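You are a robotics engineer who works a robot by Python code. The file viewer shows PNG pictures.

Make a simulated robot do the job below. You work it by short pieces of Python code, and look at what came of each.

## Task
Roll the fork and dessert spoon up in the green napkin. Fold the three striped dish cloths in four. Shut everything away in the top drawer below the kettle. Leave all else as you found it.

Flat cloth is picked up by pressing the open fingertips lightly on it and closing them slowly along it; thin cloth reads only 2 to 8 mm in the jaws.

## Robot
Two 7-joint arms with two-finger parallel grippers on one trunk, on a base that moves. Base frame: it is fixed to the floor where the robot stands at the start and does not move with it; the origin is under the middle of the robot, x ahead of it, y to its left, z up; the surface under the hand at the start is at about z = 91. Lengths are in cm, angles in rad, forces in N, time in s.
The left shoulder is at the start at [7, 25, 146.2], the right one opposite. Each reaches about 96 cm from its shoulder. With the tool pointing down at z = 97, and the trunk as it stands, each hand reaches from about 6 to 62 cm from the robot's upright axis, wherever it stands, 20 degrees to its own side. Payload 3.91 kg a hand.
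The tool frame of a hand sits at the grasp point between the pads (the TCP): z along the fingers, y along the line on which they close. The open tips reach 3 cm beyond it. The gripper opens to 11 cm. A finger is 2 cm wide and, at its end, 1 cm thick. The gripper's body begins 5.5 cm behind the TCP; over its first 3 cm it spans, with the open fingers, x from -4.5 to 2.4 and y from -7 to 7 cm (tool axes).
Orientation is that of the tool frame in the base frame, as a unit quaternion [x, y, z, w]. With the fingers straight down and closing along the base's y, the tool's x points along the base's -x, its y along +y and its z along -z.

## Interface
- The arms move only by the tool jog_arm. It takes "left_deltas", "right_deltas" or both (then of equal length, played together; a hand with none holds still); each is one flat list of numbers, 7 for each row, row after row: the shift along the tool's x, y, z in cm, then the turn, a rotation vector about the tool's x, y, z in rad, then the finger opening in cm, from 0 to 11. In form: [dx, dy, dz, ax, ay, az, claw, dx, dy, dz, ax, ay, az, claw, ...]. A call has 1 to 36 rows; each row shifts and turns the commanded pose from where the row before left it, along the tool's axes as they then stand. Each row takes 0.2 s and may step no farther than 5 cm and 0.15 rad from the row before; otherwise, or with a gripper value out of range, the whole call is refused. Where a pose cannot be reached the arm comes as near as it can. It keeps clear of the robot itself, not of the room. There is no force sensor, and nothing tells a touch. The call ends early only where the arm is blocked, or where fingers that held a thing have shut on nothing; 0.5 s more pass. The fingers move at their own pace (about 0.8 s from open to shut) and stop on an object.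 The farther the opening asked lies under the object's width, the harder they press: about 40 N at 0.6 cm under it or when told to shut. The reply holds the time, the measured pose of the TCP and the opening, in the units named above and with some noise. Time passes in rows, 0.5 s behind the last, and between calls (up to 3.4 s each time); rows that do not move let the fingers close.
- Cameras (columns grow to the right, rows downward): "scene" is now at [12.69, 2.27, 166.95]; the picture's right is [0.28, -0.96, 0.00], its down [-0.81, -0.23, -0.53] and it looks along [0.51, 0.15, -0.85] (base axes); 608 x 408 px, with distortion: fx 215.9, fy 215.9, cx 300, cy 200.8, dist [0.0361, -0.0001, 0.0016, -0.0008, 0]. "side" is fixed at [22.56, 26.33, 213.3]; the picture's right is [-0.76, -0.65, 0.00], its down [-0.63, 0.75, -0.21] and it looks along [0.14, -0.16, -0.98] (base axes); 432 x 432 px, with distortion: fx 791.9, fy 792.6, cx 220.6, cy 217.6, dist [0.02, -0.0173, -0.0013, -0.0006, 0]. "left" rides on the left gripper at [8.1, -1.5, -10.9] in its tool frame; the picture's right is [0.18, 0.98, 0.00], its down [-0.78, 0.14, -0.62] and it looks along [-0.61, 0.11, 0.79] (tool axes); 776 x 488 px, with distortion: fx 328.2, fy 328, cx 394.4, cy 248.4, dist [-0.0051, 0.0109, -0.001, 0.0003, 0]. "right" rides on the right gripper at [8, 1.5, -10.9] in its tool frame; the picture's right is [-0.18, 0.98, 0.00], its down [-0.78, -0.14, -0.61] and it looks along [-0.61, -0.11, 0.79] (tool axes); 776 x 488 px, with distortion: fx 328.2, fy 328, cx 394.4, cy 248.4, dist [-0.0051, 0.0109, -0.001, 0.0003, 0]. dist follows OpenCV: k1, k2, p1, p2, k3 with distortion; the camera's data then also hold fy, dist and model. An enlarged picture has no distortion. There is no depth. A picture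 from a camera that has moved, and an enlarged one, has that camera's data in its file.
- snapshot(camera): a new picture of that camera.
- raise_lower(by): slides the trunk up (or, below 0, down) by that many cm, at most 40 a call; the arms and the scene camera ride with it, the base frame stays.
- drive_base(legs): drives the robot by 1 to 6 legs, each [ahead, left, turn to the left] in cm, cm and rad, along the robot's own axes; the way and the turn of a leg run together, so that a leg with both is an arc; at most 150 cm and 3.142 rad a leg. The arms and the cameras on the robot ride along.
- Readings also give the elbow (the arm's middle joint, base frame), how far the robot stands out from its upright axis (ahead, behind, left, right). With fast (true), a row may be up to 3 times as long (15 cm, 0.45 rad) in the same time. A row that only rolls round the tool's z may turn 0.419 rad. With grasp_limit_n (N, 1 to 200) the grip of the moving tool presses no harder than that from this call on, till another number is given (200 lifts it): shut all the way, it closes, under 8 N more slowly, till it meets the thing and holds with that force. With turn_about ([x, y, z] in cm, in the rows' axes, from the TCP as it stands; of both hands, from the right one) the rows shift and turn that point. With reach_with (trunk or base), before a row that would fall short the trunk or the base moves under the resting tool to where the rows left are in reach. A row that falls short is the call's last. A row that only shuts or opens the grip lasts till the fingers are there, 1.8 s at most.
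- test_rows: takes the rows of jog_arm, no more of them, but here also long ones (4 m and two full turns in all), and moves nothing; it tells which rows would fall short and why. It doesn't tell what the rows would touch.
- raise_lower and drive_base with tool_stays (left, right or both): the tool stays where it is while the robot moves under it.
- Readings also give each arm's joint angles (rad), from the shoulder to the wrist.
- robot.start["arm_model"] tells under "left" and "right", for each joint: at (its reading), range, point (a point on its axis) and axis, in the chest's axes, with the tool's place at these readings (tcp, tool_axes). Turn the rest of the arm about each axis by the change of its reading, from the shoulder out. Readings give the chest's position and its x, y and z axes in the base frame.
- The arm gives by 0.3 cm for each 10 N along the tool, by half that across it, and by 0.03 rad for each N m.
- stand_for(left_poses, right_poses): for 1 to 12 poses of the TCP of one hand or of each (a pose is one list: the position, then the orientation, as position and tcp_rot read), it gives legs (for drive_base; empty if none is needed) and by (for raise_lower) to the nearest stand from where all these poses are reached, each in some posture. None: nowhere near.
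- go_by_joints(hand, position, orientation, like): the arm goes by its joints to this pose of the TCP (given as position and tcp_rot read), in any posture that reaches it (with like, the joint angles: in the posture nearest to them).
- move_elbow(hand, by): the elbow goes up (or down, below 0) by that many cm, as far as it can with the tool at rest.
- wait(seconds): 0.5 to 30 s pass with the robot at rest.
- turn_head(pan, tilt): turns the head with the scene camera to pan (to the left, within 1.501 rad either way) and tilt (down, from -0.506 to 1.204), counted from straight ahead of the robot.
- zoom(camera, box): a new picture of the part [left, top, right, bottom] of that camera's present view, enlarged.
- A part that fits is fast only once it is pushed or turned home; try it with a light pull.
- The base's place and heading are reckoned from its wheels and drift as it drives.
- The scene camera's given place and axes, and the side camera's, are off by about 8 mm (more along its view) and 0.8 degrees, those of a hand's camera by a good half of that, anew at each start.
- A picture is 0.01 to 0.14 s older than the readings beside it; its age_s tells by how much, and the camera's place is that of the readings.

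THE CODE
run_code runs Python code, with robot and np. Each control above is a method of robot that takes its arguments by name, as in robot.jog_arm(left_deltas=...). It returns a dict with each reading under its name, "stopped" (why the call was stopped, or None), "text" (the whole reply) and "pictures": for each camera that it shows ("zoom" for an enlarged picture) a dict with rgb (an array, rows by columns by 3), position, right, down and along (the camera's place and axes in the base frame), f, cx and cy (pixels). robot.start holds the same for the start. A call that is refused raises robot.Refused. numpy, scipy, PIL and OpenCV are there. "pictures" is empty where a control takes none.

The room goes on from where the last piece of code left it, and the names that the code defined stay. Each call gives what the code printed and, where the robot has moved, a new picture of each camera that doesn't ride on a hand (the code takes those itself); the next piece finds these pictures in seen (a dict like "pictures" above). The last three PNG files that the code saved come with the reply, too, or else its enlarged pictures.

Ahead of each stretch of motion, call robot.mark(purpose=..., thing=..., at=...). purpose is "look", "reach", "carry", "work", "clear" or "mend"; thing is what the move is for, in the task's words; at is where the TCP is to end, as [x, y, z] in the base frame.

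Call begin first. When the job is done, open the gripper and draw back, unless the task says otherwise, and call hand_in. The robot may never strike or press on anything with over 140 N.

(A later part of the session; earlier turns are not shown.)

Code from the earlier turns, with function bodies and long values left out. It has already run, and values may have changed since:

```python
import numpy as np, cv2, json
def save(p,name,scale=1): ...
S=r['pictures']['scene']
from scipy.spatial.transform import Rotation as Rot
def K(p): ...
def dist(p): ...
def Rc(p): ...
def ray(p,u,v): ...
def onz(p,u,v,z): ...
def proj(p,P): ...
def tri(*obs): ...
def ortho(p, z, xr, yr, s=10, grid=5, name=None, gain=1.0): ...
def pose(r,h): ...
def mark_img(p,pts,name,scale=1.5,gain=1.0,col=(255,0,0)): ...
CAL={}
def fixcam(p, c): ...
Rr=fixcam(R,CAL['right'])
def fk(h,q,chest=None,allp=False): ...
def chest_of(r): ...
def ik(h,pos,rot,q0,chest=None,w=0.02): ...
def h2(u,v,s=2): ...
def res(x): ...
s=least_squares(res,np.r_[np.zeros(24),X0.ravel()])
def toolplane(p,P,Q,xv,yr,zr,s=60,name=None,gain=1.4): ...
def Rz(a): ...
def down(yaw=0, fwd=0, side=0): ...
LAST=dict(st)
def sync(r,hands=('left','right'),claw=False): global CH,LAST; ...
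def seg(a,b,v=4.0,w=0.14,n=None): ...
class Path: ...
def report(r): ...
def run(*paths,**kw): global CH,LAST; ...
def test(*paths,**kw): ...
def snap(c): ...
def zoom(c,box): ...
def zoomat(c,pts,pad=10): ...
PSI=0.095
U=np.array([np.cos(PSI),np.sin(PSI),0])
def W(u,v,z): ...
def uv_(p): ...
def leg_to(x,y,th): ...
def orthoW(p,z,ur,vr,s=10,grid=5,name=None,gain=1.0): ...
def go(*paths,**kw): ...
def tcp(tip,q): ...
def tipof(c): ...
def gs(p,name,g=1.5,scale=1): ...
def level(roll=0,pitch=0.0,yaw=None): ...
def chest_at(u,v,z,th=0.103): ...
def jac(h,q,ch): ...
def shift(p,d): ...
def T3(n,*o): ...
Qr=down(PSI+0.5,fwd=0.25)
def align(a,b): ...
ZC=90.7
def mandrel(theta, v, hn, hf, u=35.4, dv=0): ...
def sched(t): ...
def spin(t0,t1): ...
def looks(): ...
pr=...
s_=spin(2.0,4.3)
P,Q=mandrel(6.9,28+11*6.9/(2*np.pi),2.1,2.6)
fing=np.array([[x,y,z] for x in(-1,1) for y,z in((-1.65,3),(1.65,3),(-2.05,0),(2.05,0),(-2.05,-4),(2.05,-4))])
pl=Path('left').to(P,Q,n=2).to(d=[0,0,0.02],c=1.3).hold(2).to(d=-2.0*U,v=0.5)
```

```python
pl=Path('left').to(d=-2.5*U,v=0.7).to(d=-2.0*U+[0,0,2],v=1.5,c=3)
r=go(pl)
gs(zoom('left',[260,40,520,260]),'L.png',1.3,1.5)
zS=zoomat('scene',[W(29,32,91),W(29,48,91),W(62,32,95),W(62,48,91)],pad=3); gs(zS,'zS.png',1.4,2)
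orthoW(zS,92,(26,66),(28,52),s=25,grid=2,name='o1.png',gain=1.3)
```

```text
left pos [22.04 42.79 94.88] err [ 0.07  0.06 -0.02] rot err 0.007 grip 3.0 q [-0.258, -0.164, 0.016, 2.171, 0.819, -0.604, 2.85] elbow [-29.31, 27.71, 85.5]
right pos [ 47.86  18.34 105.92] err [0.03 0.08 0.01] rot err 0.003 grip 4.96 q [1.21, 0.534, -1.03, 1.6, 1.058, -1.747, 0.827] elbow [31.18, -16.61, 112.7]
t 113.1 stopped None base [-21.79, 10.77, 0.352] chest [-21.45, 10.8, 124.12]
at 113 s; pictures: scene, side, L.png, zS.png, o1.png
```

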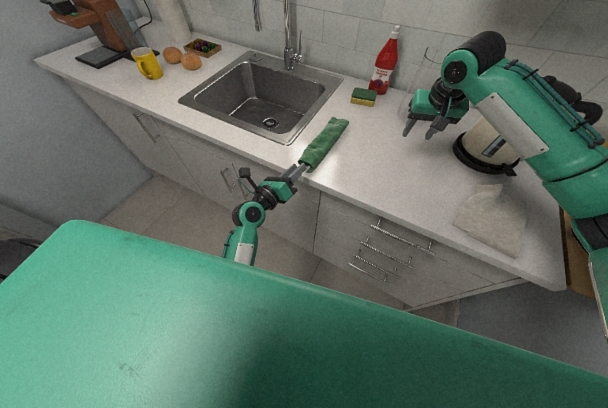

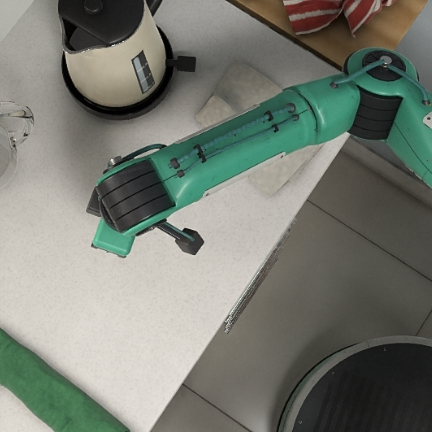

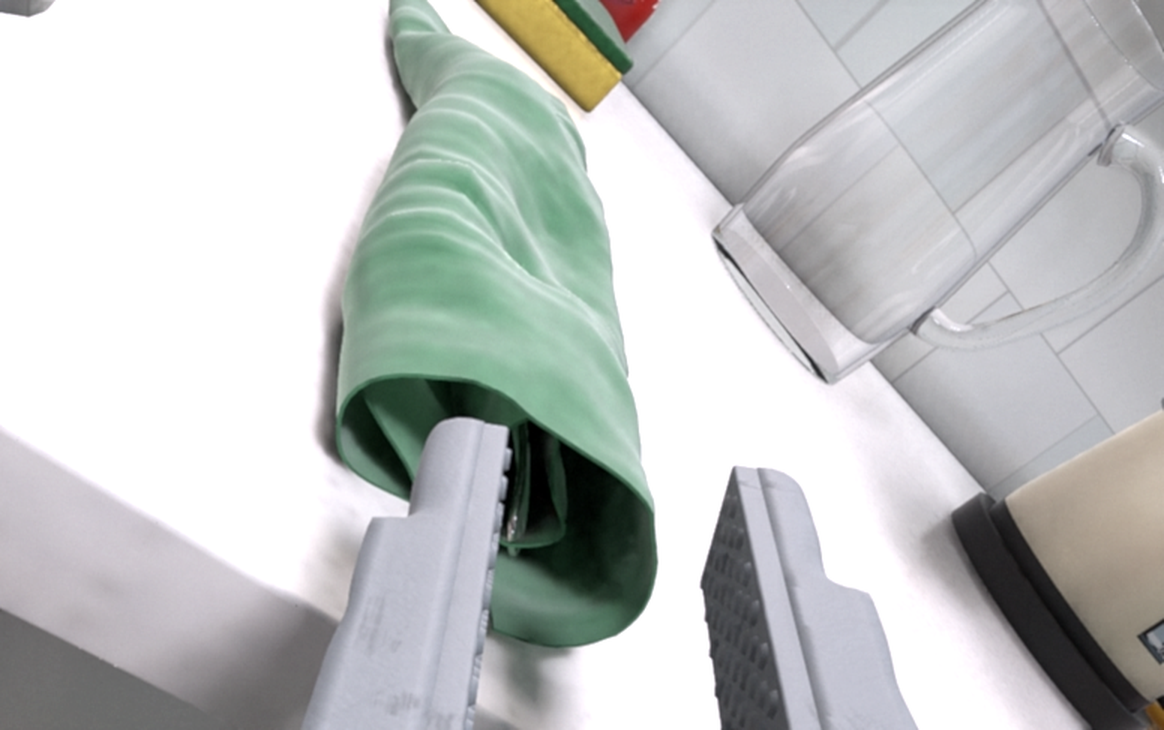

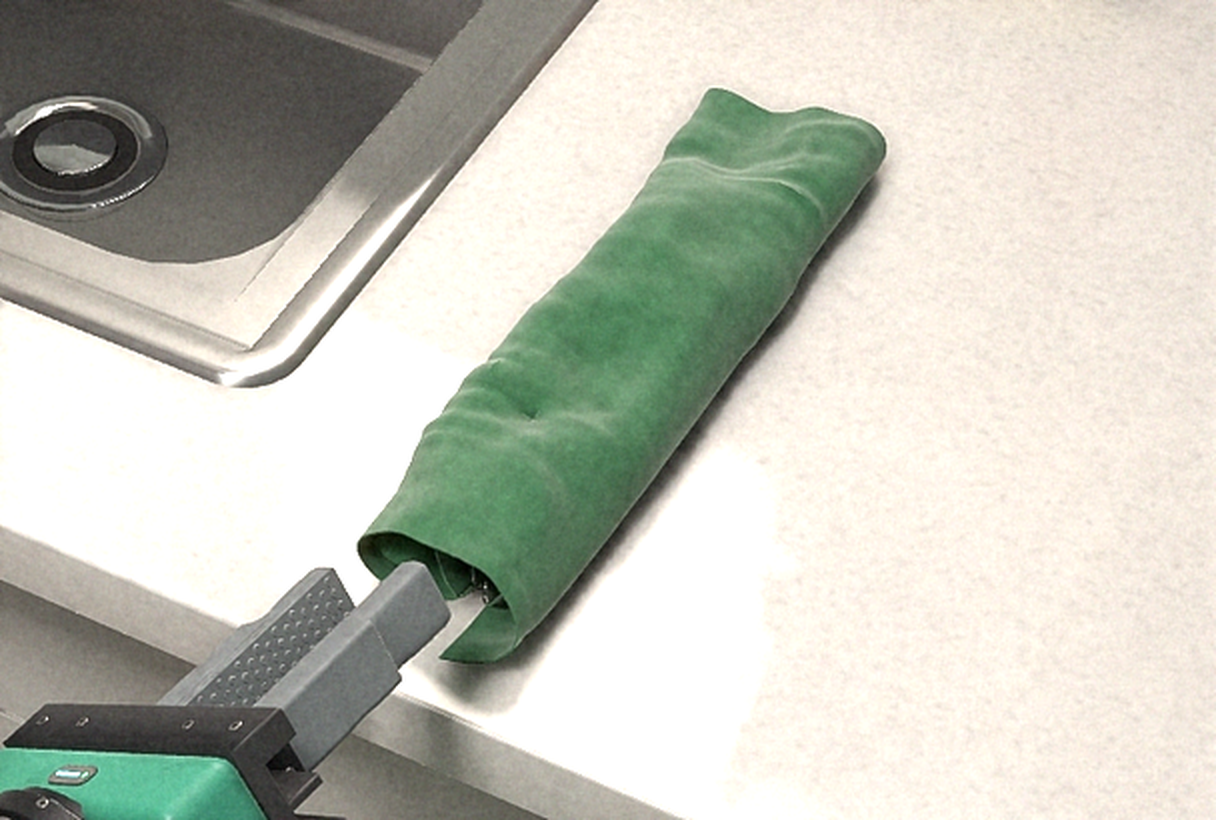

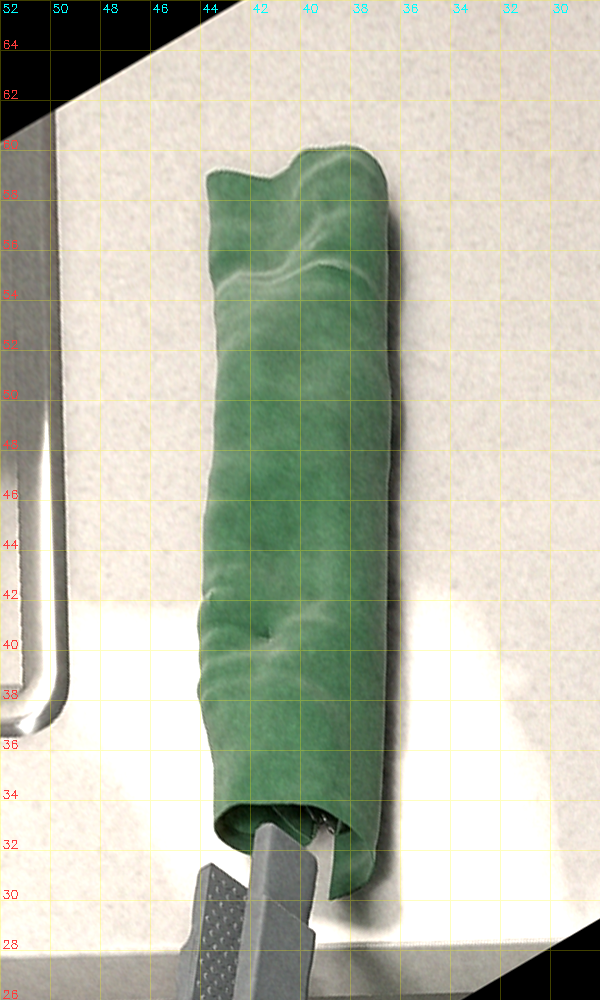

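```python
def frame(z,x):
    z=np.array(z,float); z/=np.linalg.norm(z); x=np.array(x,float); x=x-(x@z)*z; x/=np.linalg.norm(x)
    return Rot.from_matrix(np.c_[x,np.cross(z,x),z])
def rel(P,Q,ub,vb,th):
    # pose that becomes (P,Q) once the base has driven to that stand
    bx,by,bh=LAST['robot x, y, heading']; D=Rz(bh-th)
    return D.apply(np.array(P)-W(ub,vb,0))+np.array([bx,by,0]),D*Q
robot.mark(purpose='reach',thing='red striped dish cloth',at=list(W(42,-36,96)))
r=robot.raise_lower(by=16); sync(r)
STAND=(-10,14,PSI)
QL=frame(W(0.5,-0.866,-0.1),[0,0,-1]); PLs=tcp(W(38,36,108),QL)
P,Q=rel(PLs,QL,*STAND)
q,e=ik('left',P,Q,np.array([0.5,0.7,-0.8,1.9,1.5,-0.8,0.5]),w=0.3); print(q.round(2),e,uv_(P),uv_(fk('left',q,None,True)[2][3]))
q0=np.array(LAST['left_joint angles'])
for t in np.linspace(0,1,6):
    p,qq=fk('left',q0+(q-q0)*t); print(uv_(p).round(1),uv_(qq.apply([0,0,1])).round(2))
r=robot.go_by_joints(hand='left',position=list(P),orientation=list(Q.as_quat()),like=list(q)); sync(r); report(r)
Pr,Qr_=rel(W(40,0,114),down(PSI,fwd=0.3),*STAND)
r=go(Path('right').to(Pr,Qr_,c=5)); print(r['stands out'])
```

```text
[ 0.51  1.29 -1.25  1.98  0.44  0.47  0.48] 0.011272131319459637 [ 18.06076553  48.38734842 108.29851766] [-23.15374642  76.87505733 129.33673278]
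[ 25.6  40.3 111. ] [ 0.99 -0.13 -0.03]
[ 29.   36.2 115.9] [ 0.96 -0.27  0.11]
[ 29.2  33.1 116.9] [ 0.89 -0.43  0.17]
[ 27.2  33.6 114.5] [ 0.81 -0.57  0.14]
[ 23.6  38.9 110.8] [ 0.74 -0.67  0.04]
[ 18.1  48.4 108.3] [ 0.7  -0.71 -0.1 ]
left pos [ 13.42  49.81 108.25] err [0. 0. 0.] rot err 0.000 grip 3.0 q [0.473, 1.288, -1.211, 2.0, 0.431, 0.461, 0.475] elbow [-30.81, 74.4, 129.02]
right pos [ 47.8   18.53 121.9 ] err [0. 0. 0.] rot err 0.000 grip 4.96 q [1.215, 0.539, -1.04, 1.604, 1.063, -1.74, 0.833] elbow [31.21, -16.69, 128.91]
t 120.2 stopped None base [-21.79, 10.77, 0.352] chest [-21.4, 11.03, 140.16]
left pos [ 13.41  49.82 108.25] err [-0.01  0.01  0.  ] rot err 0.003 grip 3.0 q [0.475, 1.288, -1.213, 2.0, 0.429, 0.459, 0.476] elbow [-30.81, 74.4, 129.02]
right pos [ 29.99  14.72 114.09] err [ 0.02 -0.15  0.09] rot err 0.004 grip 4.96 q [0.963, 0.67, -1.117, 2.176, 0.901, -1.785, 1.271] elbow [26.9, -22.98, 122.39]
t 122.4 stopped None base [-21.79, 10.77, 0.352] chest [-21.48, 10.99, 140.12]
[52.0, 29.0, 71.0, 56.0]
at 122 s; pictures: scene, side
```

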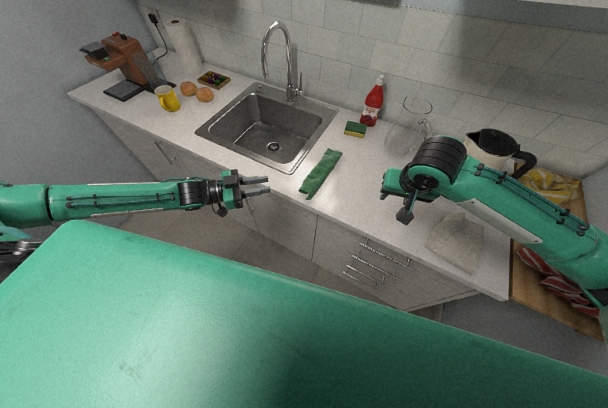

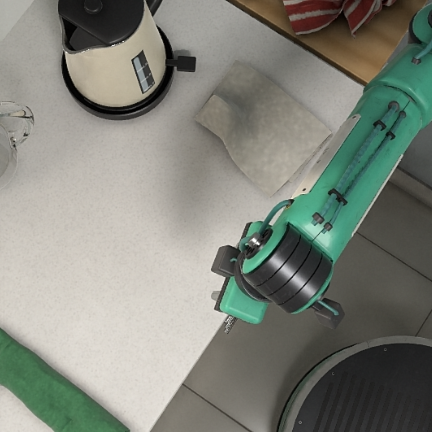

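```python
B=W(-10,14,0)
r=robot.drive_base(legs=[leg_to(B[0],B[1],PSI)]); sync(r); report(r)
r=robot.turn_head(pan=-0.2,tilt=0.95); sync(r)
Sp=snap('scene'); gs(Sp,'S.png',1.3,2)
zS=zoomat('scene',[W(32,-29,91),W(32,-52,91),W(62,-29,95),W(62,-52,91)],pad=3); gs(zS,'zS.png',1.6,2)
zD=zoom('side',[250,0,432,90]); gs(zD,'zD.png',1.6,2.5)
```

```text
left pos [ 32.79  41.67 108.34] err [0. 0. 0.] rot err 0.000 grip 3.0 q [0.475, 1.29, -1.213, 2.002, 0.431, 0.459, 0.476] elbow [-3.58, 76.79, 129.0]
right pos [ 39.77   3.45 114.13] err [0. 0. 0.] rot err 0.000 grip 4.96 q [0.965, 0.67, -1.115, 2.176, 0.904, -1.787, 1.271] elbow [27.2, -32.19, 122.42]
t 124.2 stopped None base [-11.02, 12.9, 0.094] chest [-10.88, 13.08, 140.13]
at 126 s; pictures: scene, side, S.png, zS.png, zD.png
```

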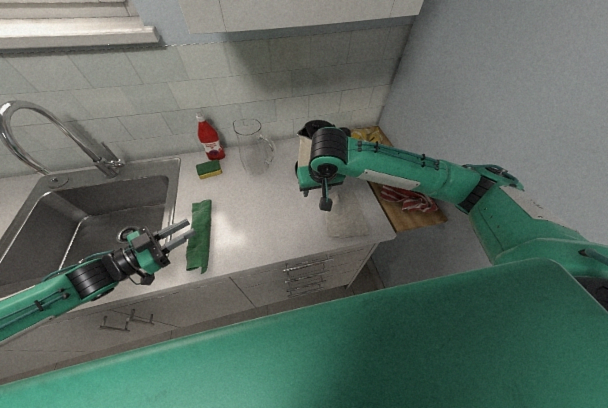

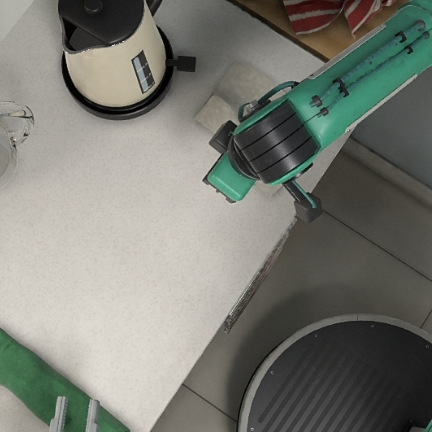

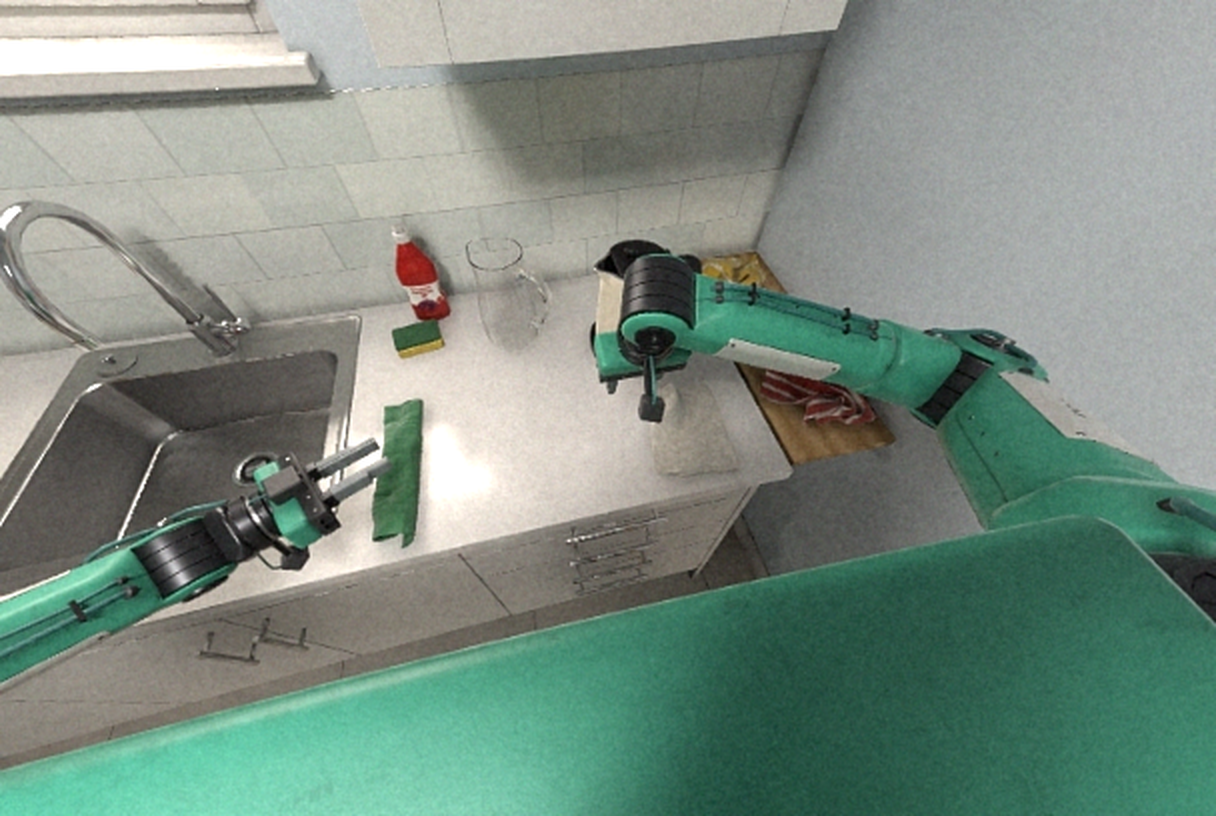

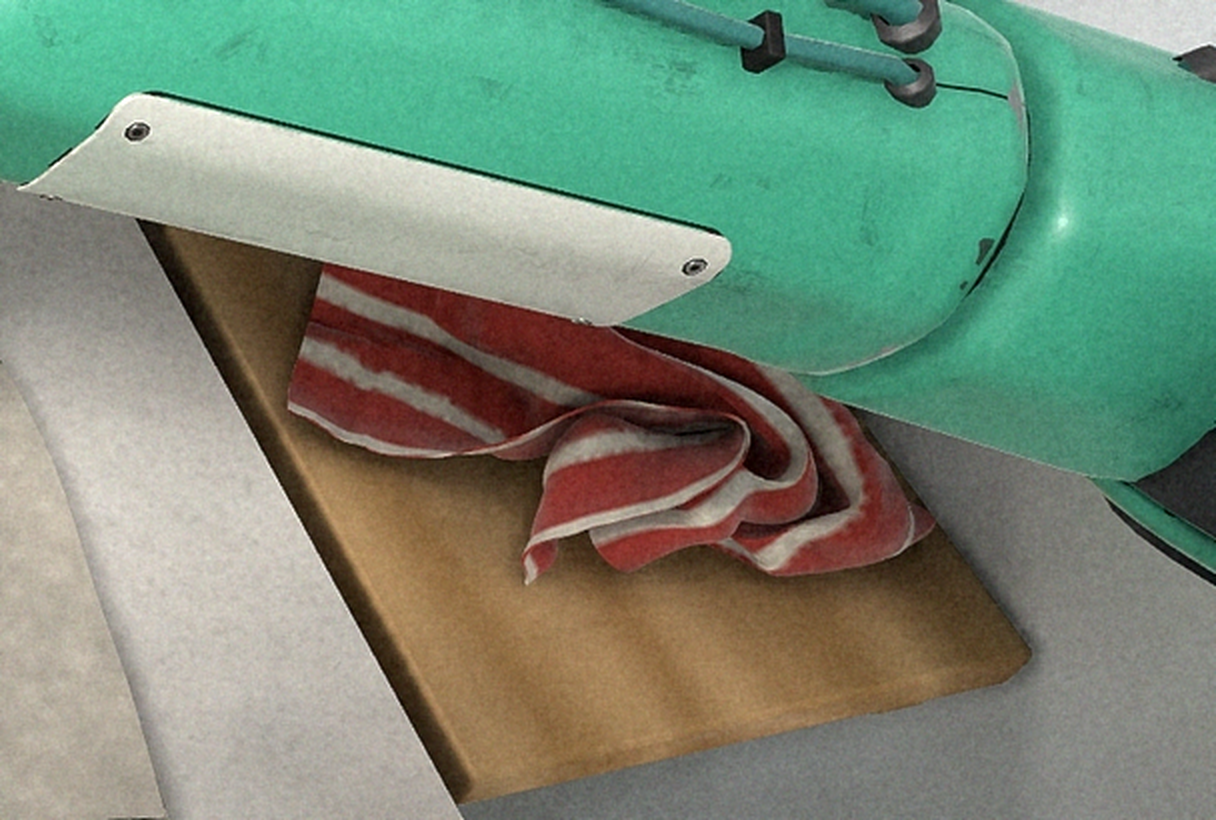

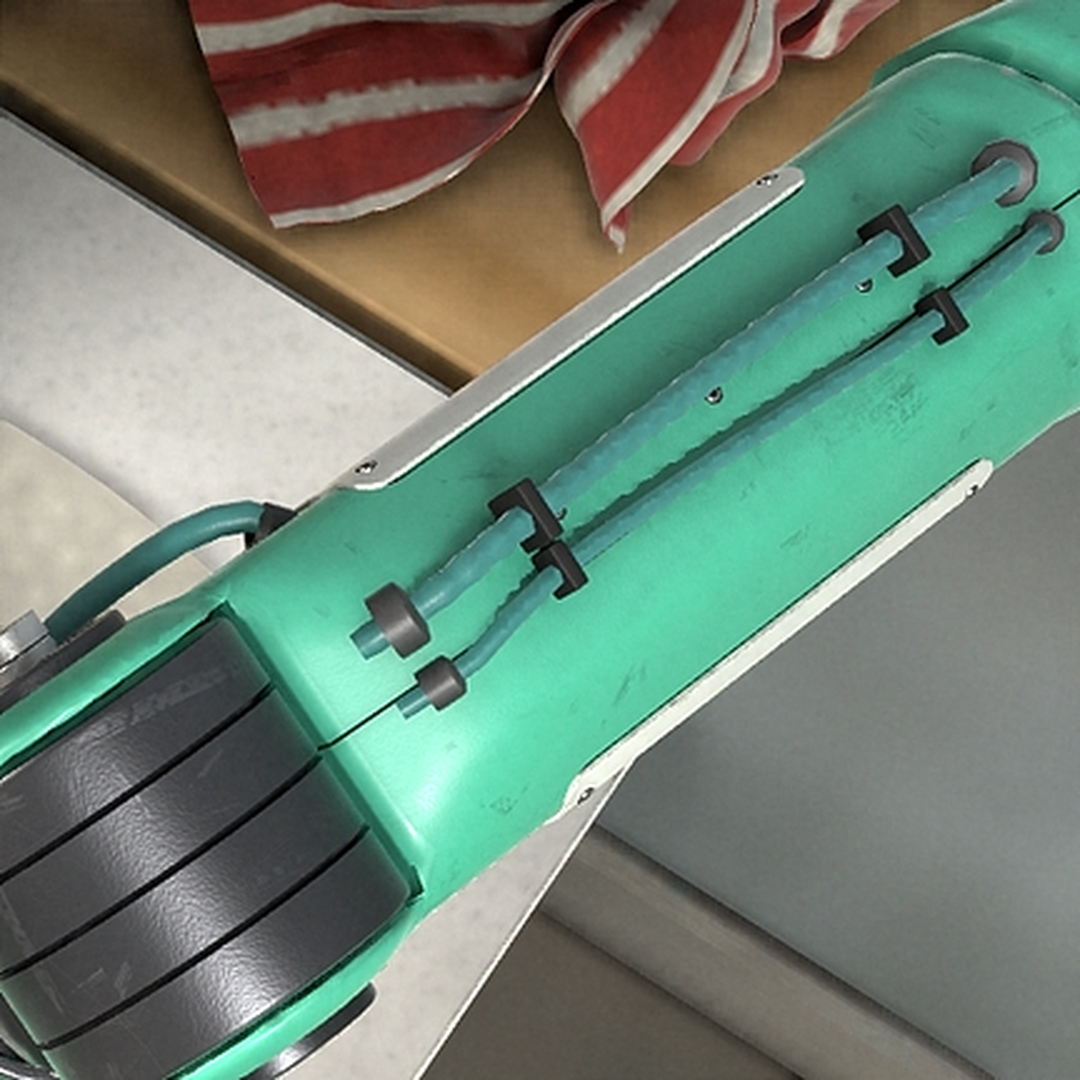

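```python
S0=fixcam(S,CAL['scene']); Rr2=fixcam(Rr,s.x[18:24]) if hasattr(s,'x') else Rr
T3('P2 world',(Rr2,*h2(232,228,1.5)),(zD,*h2(621,254,2.5)))
T3('P2 now',(zS,*h2(527,584)),(zD,*h2(621,254,2.5)))
T3('P1 now',(zS,*h2(288,407)),(zD,*h2(275,228,2.5)))
T3('counter corner',(Sp,*h2(793,473)),(S0,*h2(803,594)))
print('counter corner now',uv_(onz(Sp,*h2(793,473),91)))
T3('cupboard R',(Sp,*h2(838,29)),(S0,*h2(1003,148)))
T3('cupboard L',(Sp,*h2(380,68)),(S0,*h2(474,111)))
T3('board far R',(Sp,*h2(757,251)),(S0,*h2(878,325)))
for z in(88,89,90,91): print(z,'board near R',uv_(onz(zS,*h2(1031,655),z)).round(1),'near L',uv_(onz(zS,*h2(470,795),z)).round(1))
print(uv_(Sp['position']))
```

```text
P2 world [ 38.6 -34.9  91.8] [0.06, 0.06]
P2 now [ 38.7 -35.   91.3] [0.19, 0.19]
P1 now [ 46.8 -29.6  92.2] [0.23, 0.23]
counter corner [ 30.7 -29.5  89.5] [0.17, 0.17]
counter corner now [ 30.25124803 -28.46757926  91.        ]
cupboard R [ 61.  -27.9 144.7] [0.15, 0.15]
cupboard L [ 59.9  23.  144.6] [0.1, 0.1]
board far R [ 96.3 -51.8  87.6] [0.18, 0.18]
88 board near R [ 34.  -52.9  88. ] near L [ 33.  -31.1  88. ]
89 board near R [ 33.6 -52.   89. ] near L [ 32.6 -30.5  89. ]
90 board near R [ 33.2 -51.1  90. ] near L [ 32.2 -29.9  90. ]
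91 board near R [ 32.8 -50.2  91. ] near L [ 31.8 -29.3  91. ]
[  3.22096093  12.40790665 161.37389683]
at 126 s; pictures: none, as the robot has not moved
```

```python
def simpath(p,q0=None,ch=None,show=True):
    q=np.array(LAST[p.h+'_joint angles'] if q0 is None else q0); out=[]
    for P,Q,c in p.L:
        q,e=ik(p.h,P,Q,q,ch,w=0.3); pts=fk(p.h,q,ch,True)[2]; out.append((q,e,uv_(pts[3]),uv_(pts[5])))
    if show:
        for o in out[::max(1,len(out)//5)]+[out[-1]]: print(o[0].round(2),'e%.1f'%o[1],'elbow',o[2].round(0),'wrist',o[3].round(0))
    return out
orthoW(zD,92.2,(32,58),(-44,-22),s=35,grid=1,name='o1.png',gain=1.4)
Qr=down(PSI-0.7,fwd=0.3)
pr=Path('right').curve([W(42,-18,113),tcp(W(46,-29,106),Qr),tcp(W(47,-30.5,99),Qr)],q=Qr,c=4)
simpath(pr); test(pr)
```

```text
[ 0.94  0.75 -1.09  2.17  0.91 -1.76  1.27] e0.0 elbow [ 22. -37. 123.] wrist [ 35.  -4. 132.]
[ 0.92  0.83 -1.06  2.16  0.92 -1.72  1.28] e0.0 elbow [ 20. -40. 124.] wrist [ 35.  -7. 132.]
[ 0.89  0.91 -1.03  2.15  0.93 -1.68  1.28] e0.0 elbow [ 18. -42. 125.] wrist [ 36. -10. 131.]
[ 0.86  0.98 -1.01  2.11  0.93 -1.64  1.28] e0.0 elbow [ 15. -43. 126.] wrist [ 37. -14. 130.]
[ 0.84  1.04 -0.99  2.07  0.94 -1.58  1.28] e0.0 elbow [ 14. -45. 126.] wrist [ 38. -17. 129.]
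[ 0.81  1.08 -0.98  2.01  0.94 -1.53  1.29] e0.0 elbow [ 12. -46. 127.] wrist [ 39. -20. 128.]
[ 0.78  1.1  -0.98  1.94  0.93 -1.48  1.3 ] e0.0 elbow [ 11. -46. 127.] wrist [ 40. -23. 126.]
[ 0.75  1.11 -0.99  1.86  0.91 -1.42  1.31] e0.0 elbow [ 11. -46. 127.] wrist [ 41. -25. 123.]
[ 0.71  1.08 -1.    1.78  0.87 -1.37  1.35] e0.0 elbow [ 11. -46. 125.] wrist [ 42. -26. 120.]
[ 0.71  1.08 -1.    1.78  0.87 -1.37  1.35] e0.0 elbow [ 11. -46. 125.] wrist [ 42. -26. 120.]
every row is in reach
at 126 s; pictures: scene, side, o1.png
```

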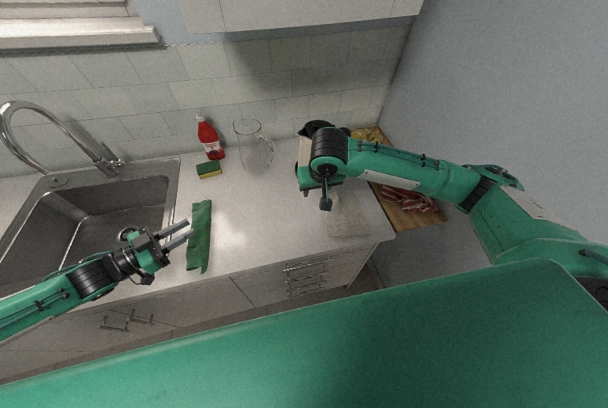

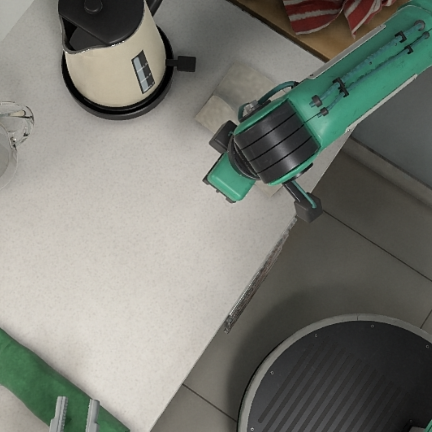

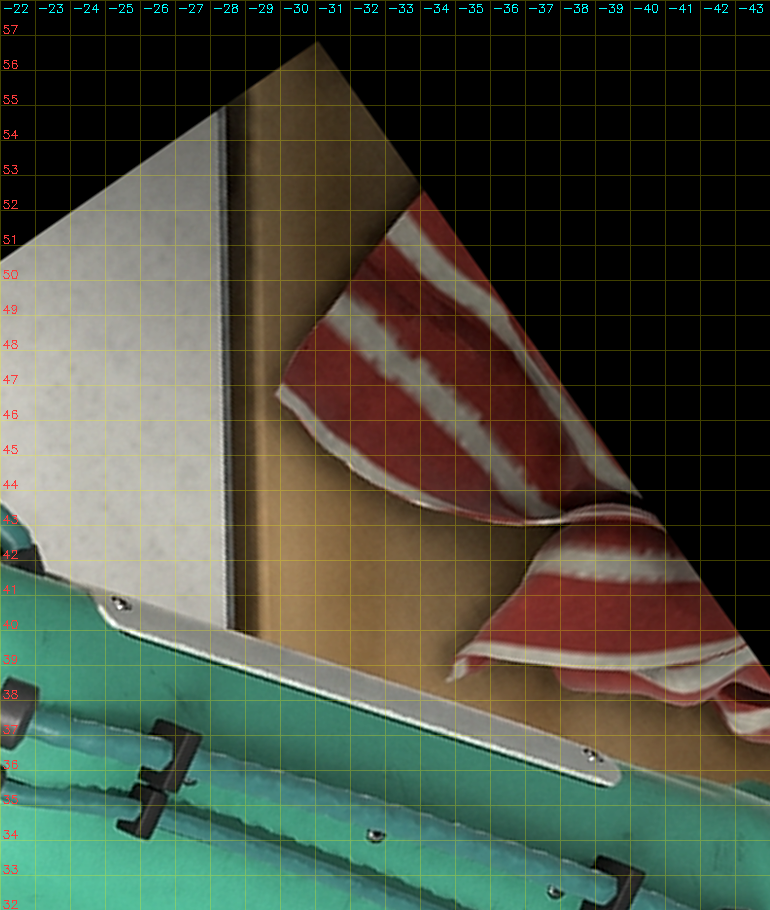

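```python
B=W(-9,23,0)
r=robot.drive_base(legs=[leg_to(B[0],B[1],PSI)]); sync(r); report(r)
Qr=down(PSI-np.pi/2,fwd=0.25)
pr=Path('right').curve([W(43,-14,113),tcp(W(46.8,-29,106),Qr),tcp(W(46.8,-31.3,97.5),Qr)],q=Qr,c=6)
o=simpath(pr); assert min(x[2][1] for x in o)>-41
r=go(pr); print(uv_(r['right_elbow']),r['stands out'])
Rp=snap('right'); gs(Rp,'R.png',1.5,1.5)
orthoW(Rp,92.2,(34,60),(-46,-22),s=32,grid=1,name='o1.png',gain=1.5)
```

```text
left pos [ 32.73  51.1  108.32] err [0. 0. 0.] rot err 0.000 grip 3.0 q [0.476, 1.29, -1.213, 2.0, 0.429, 0.459, 0.478] elbow [-3.59, 86.1, 129.0]
right pos [ 39.81  12.88 114.1 ] err [0. 0. 0.] rot err 0.000 grip 4.96 q [0.965, 0.67, -1.115, 2.175, 0.904, -1.787, 1.269] elbow [27.2, -22.81, 122.4]
t 127.3 stopped None base [-11.43, 22.69, 0.088] chest [-10.97, 22.48, 140.11]
[ 0.94  0.74 -1.08  2.17  0.91 -1.78  1.33] e0.0 elbow [ 23. -27. 123.] wrist [ 36.   6. 132.]
[ 0.89  0.88 -1.01  2.15  0.93 -1.76  1.44] e0.0 elbow [ 19. -32. 124.] wrist [ 37.   0. 131.]
[ 0.84  1.   -0.95  2.08  0.95 -1.72  1.55] e0.0 elbow [ 16. -34. 125.] wrist [ 39.  -6. 131.]
[ 0.79  1.08 -0.91  1.97  0.97 -1.67  1.65] e0.0 elbow [ 13. -36. 127.] wrist [ 41. -12. 129.]
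[ 0.75  1.12 -0.88  1.81  0.97 -1.61  1.75] e0.0 elbow [ 11. -37. 127.] wrist [ 44. -19. 126.]
[ 0.7   1.1  -0.87  1.61  0.96 -1.55  1.85] e0.0 elbow [ 11. -37. 126.] wrist [ 46. -24. 122.]
[ 0.68  1.06 -0.87  1.52  0.95 -1.52  1.93] e0.0 elbow [ 12. -36. 125.] wrist [ 47. -26. 119.]
left pos [ 32.77  50.87 108.35] err [ 0.04 -0.23  0.03] rot err 0.003 grip 3.0 q [0.476, 1.29, -1.213, 2.0, 0.429, 0.459, 0.48] elbow [-3.59, 86.1, 129.0]
right pos [ 49.43 -26.03 100.37] err [-0.06 -0.05 -0.04] rot err 0.005 grip 5.86 q [0.653, 1.065, -0.843, 1.532, 0.942, -1.524, 1.927] elbow [14.58, -34.91, 124.51]
t 130.8 stopped None base [-11.43, 22.66, 0.088] chest [-10.98, 22.24, 140.1]
[ 11.20279346 -36.13560458 124.51      ] [62.0, 29.0, 71.0, 67.0]
at 131 s; pictures: scene, side, R.png, o1.png
```

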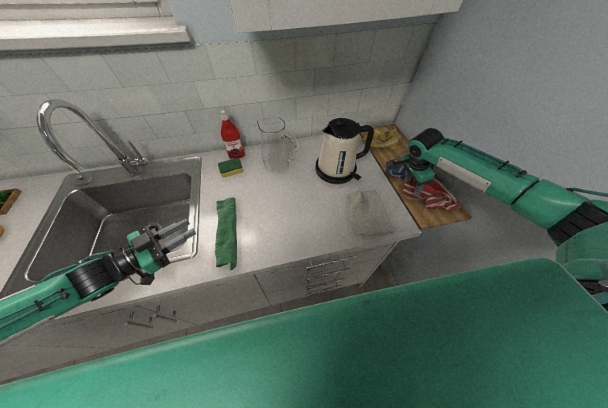

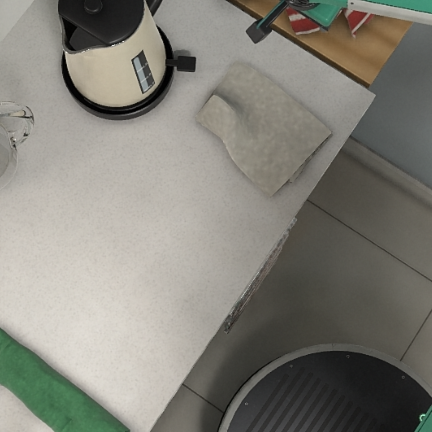

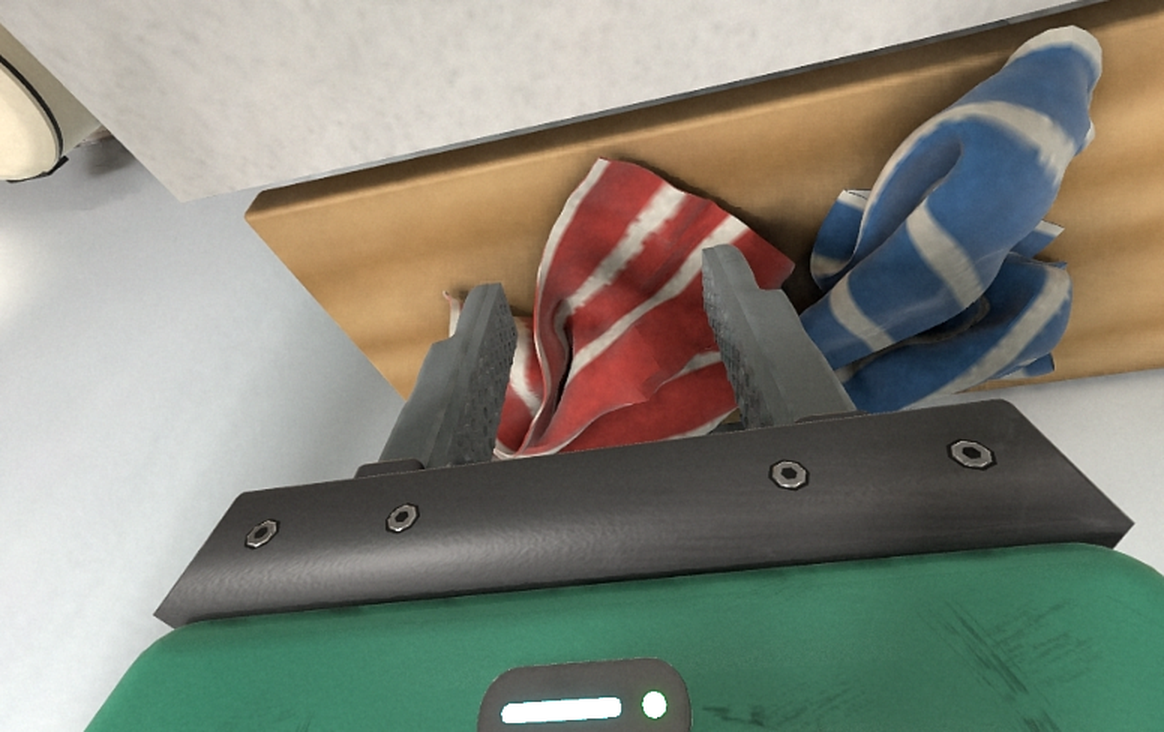

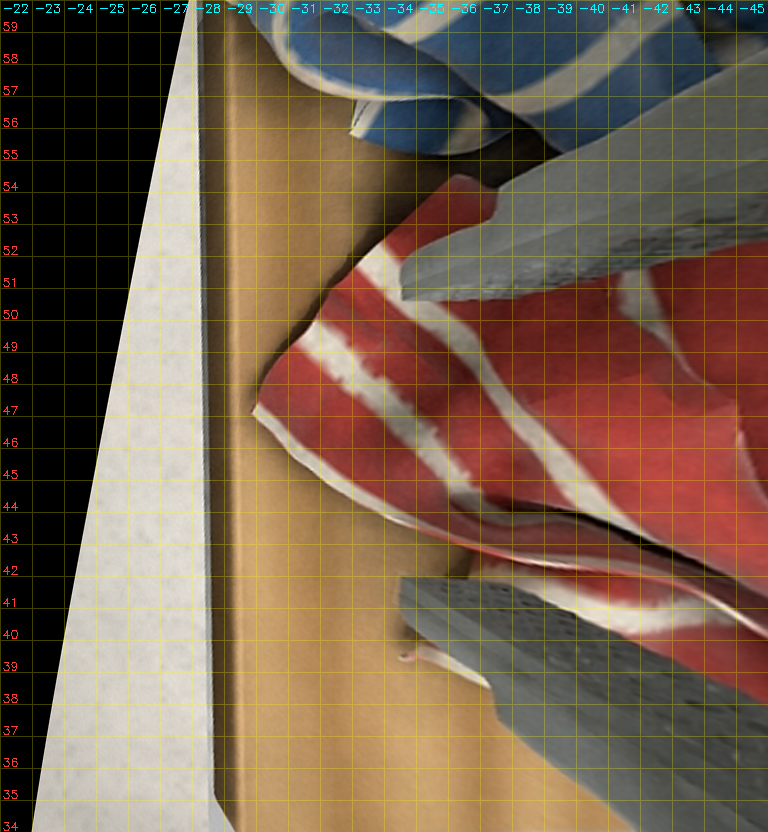

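```python
R_red=Rp
zS2=zoomat('scene',[W(30,-27,91),W(30,-52,91),W(56,-27,95),W(56,-52,91)],pad=3); gs(zS2,'zS.png',1.6,2)
T3('P1',(Rp,*h2(599,158,1.5)),(zD,*h2(275,228,2.5)))
T3('P1',(Rp,*h2(599,158,1.5)),(zS,*h2(288,407)))
T3('P2',(Rp,*h2(446,293,1.5)),(zS,*h2(527,584)))
T3('board',(Rp,*h2(246,214,1.5)),(zS,*h2(470,795)))
T3('counter c',(Rp,*h2(180,202,1.5)),(Sp,*h2(793,473)))
```

```text
P1 [ 47.  -30.5  90.8] [0.09, 0.09]
P1 [ 47.1 -29.8  91.8] [0.22, 0.22]
P2 [ 39.  -35.3  91. ] [0.26, 0.26]
board [ 32.3 -30.3  90. ] [0.27, 0.27]
counter c [ 30.5 -29.1  90.4] [0.24, 0.24]
at 131 s; pictures: zS.png
```

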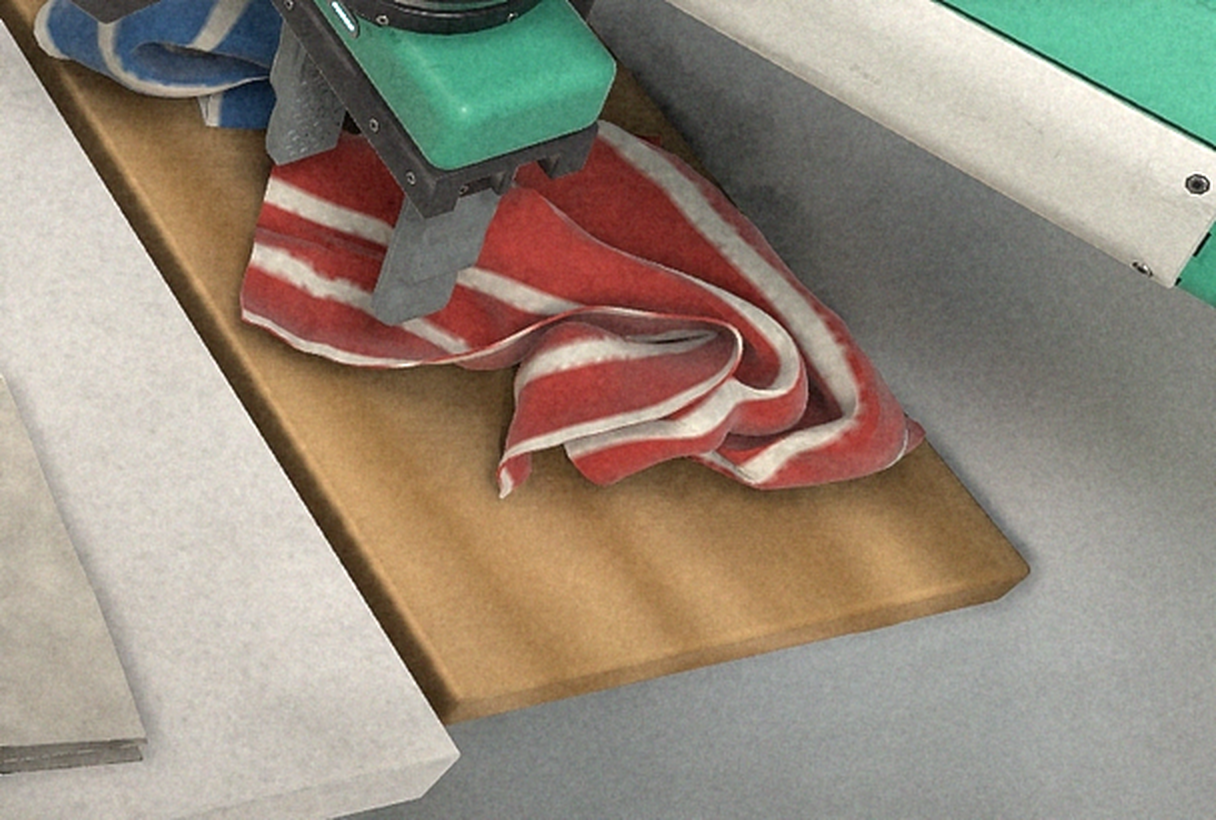

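```python
T3('P1',(Rp,*h2(599,158,1.5)),(zS2,*h2(243,320)))
T3('P2',(Rp,*h2(446,293,1.5)),(zS2,*h2(503,498)))
T3('board',(Rp,*h2(246,214,1.5)),(zS2,*h2(457,700)))
T3('counter c',(Rp,*h2(180,202,1.5)),(zS2,*h2(461,752)))
T3('blue corner',(Rp,*h2(843,190,1.5)),(zS2,*h2(207,127)))
P,Q=pose(LAST,'right'); print(proj(zS2,P+Q.apply([[1,-3.93,3],[-1,-3.93,3],[1,2.93,3],[-1,2.93,3]]))*2)
```

```text
P1 [ 47.1 -30.   91.5] [0.24, 0.24]
P2 [ 39.  -35.3  91. ] [0.24, 0.24]
board [ 32.6 -30.2  90.4] [0.14, 0.14]
counter c [ 30.8 -29.1  90.7] [0.12, 0.12]
blue corner [ 57.3 -34.7  89.2] [0.31, 0.31]
[[395.29863103 314.54737964]
 [458.28179286 295.31330673]
 [290.99834331 153.08320956]
 [350.84959287 134.41837354]]
at 131 s; pictures: none, as the robot has not moved
```

```python
pr=Path('right').to(tcp(W(47.3,-31.7,92.6),Qr),c=6.2,v=2).to(tcp(W(47.3,-31.7,91.4),Qr),v=0.5).hold(1)
r=go(pr)
gs(zoom('right',[240,90,580,300]),'R.png',1.5,1.5)
```

```text
left pos [ 32.68  50.94 108.33] err [-0.05 -0.16  0.01] rot err 0.002 grip 3.0 q [0.476, 1.288, -1.213, 1.998, 0.428, 0.461, 0.48] elbow [-3.59, 86.1, 129.0]
right pos [ 49.92 -26.35  94.58] err [-0.1  -0.02  0.27] rot err 0.003 grip 6.13 q [0.625, 0.998, -0.887, 1.407, 0.897, -1.414, 1.906] elbow [15.31, -33.4, 122.3]
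t 132.3 stopped None base [-11.43, 22.66, 0.086] chest [-11.11, 22.31, 140.14]
at 132 s; pictures: scene, side, R.png
```

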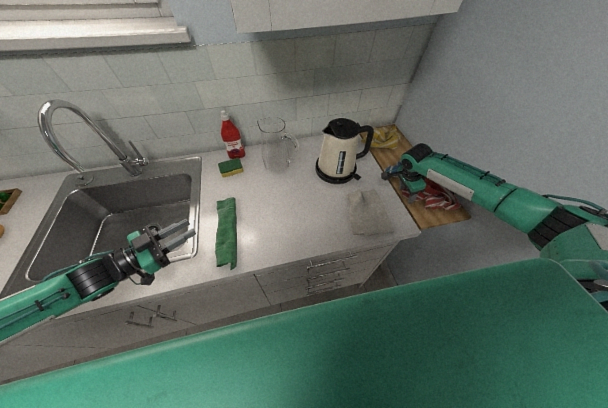

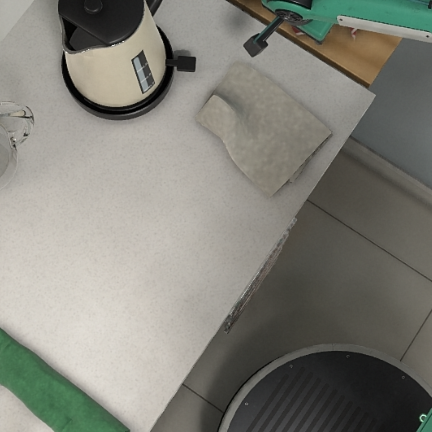

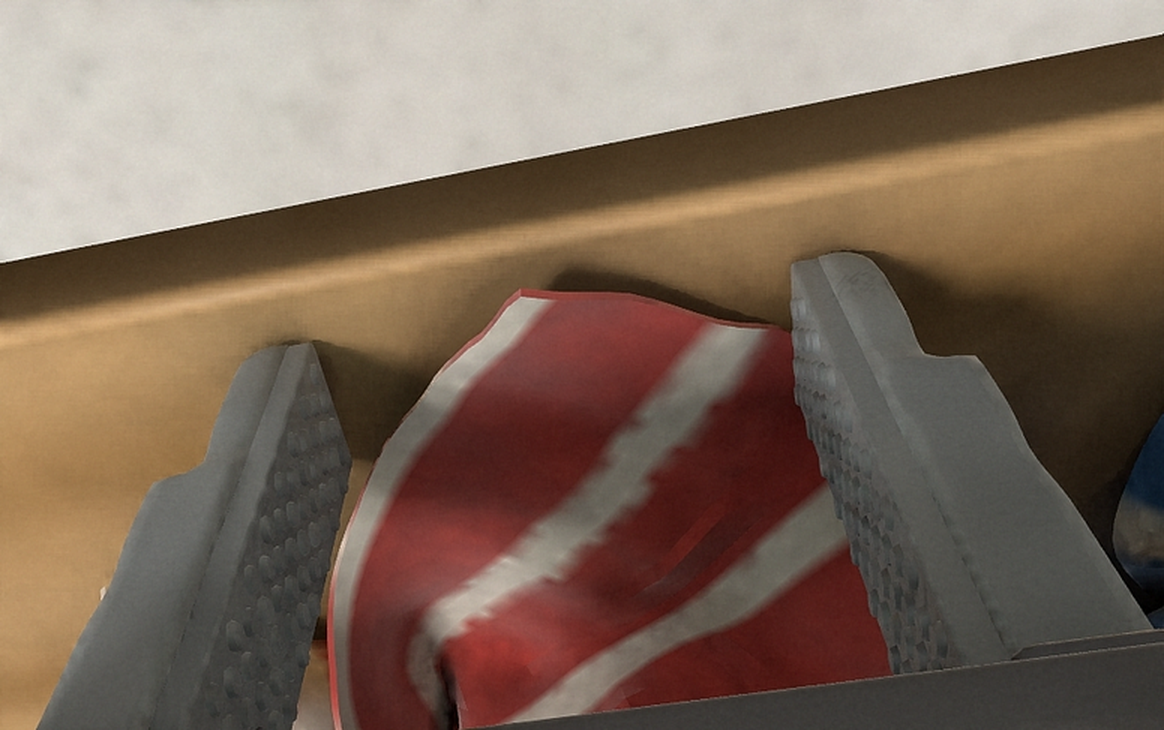

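```python
pr=Path('right').to(tcp(W(47.4,-31.95,91.65),Qr),c=0.6,n=6).to(c=0)
r=go(pr,grasp_limit_n=40)
gs(zoom('right',[240,90,580,300]),'R.png',1.5,1.5)
```

```text
left pos [ 32.75  50.91 108.33] err [ 0.02 -0.19  0.01] rot err 0.003 grip 3.0 q [0.476, 1.288, -1.213, 2.0, 0.429, 0.459, 0.478] elbow [-3.59, 86.1, 129.0]
right pos [ 50.09 -26.53  94.58] err [-0.06  0.04  0.02] rot err 0.006 grip 0.22 q [0.625, 1.0, -0.883, 1.403, 0.902, -1.41, 1.899] elbow [15.31, -33.4, 122.3]
t 134.8 stopped None base [-11.43, 22.66, 0.086] chest [-10.99, 22.27, 140.15]
at 135 s; pictures: scene, side, R.png
```

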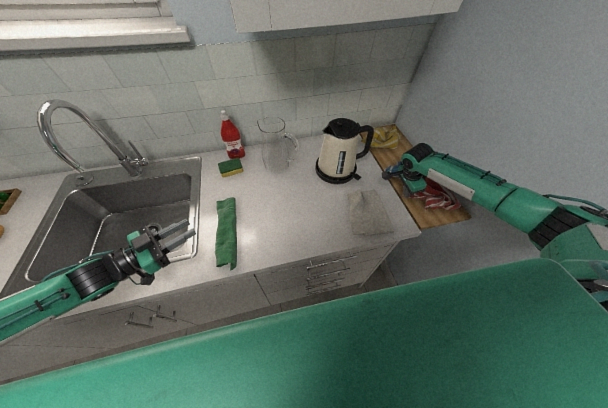

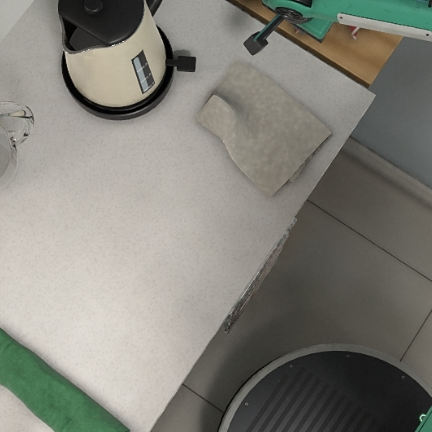

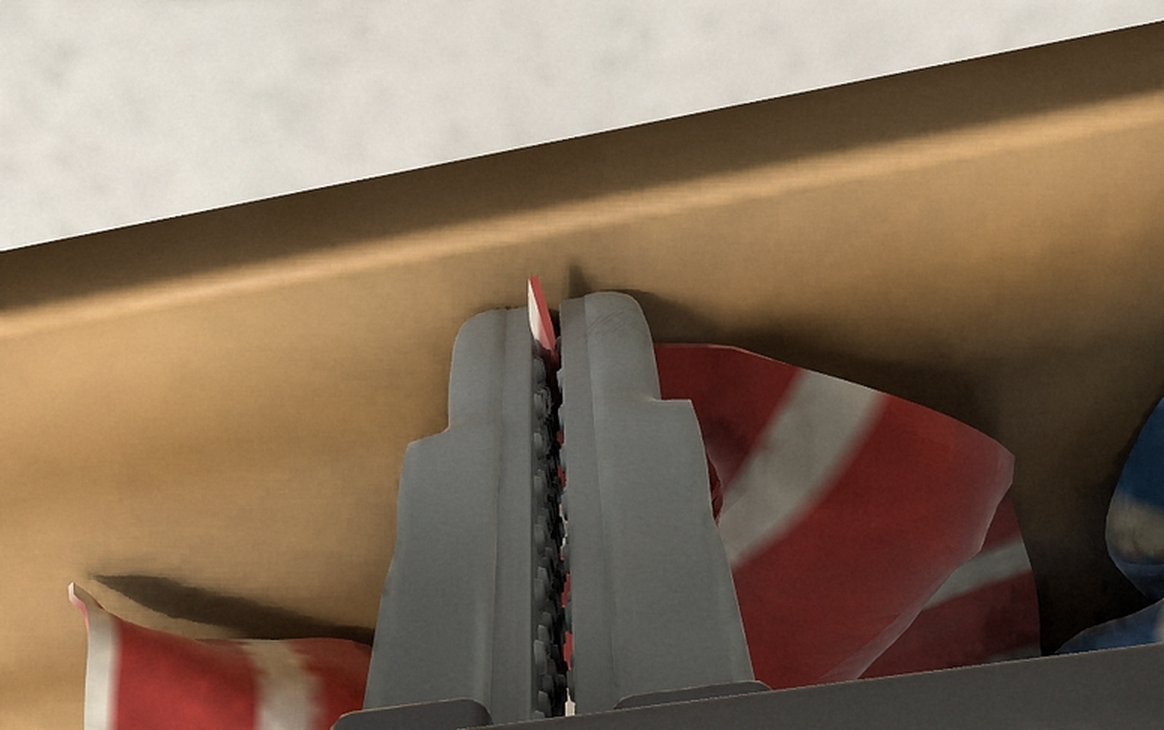

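```python
Q1=down(PSI-0.9,fwd=0.75); Q2=down(PSI+0.45,fwd=0.9)
pr=Path('right').to(d=[0,0,3],v=1.5).curve([tcp(W(46,-35,112),Q1),tcp(W(47,-33,135),Q1)],q=Q1,v=3.2)
n1=len(pr.L)
pr.curve([tcp(W(48,-20,138),Q2),tcp(W(48,12,136),Q2)],q=Q2,v=3.2)
o=simpath(pr); print(min(x[2][1] for x in o),max(x[1] for x in o),len(pr.L),n1); test(pr)
```

```text
[ 0.65  1.   -0.88  1.42  0.9  -1.44  1.9 ] e0.0 elbow [ 12. -35. 123.] wrist [ 47. -27. 114.]
[ 0.74  1.19 -0.85  1.72  0.88 -1.59  1.8 ] e0.0 elbow [  9. -39. 129.] wrist [ 44. -25. 127.]
[ 0.92  1.3  -0.79  1.92  0.85 -1.75  1.55] e0.0 elbow [  8. -40. 134.] wrist [ 40. -23. 141.]
[ 1.13  1.26 -0.73  2.03  0.85 -1.85  1.24] e0.0 elbow [ 10. -40. 136.] wrist [ 37. -19. 152.]
[ 1.18  1.11 -0.73  2.23  0.92 -1.77  1.13] e0.0 elbow [ 16. -37. 134.] wrist [ 33.  -9. 152.]
[ 1.22  0.87 -0.81  2.29  0.93 -1.65  0.97] e0.0 elbow [ 23. -32. 132.] wrist [ 32.  -1. 151.]
[ 1.23  0.71 -0.87  2.26  0.93 -1.53  0.83] e0.0 elbow [ 27. -27. 131.] wrist [ 32.   5. 150.]
-40.20038211786545 0.0004584373053284192 29 15
every row is in reach
at 135 s; pictures: scene, side
```

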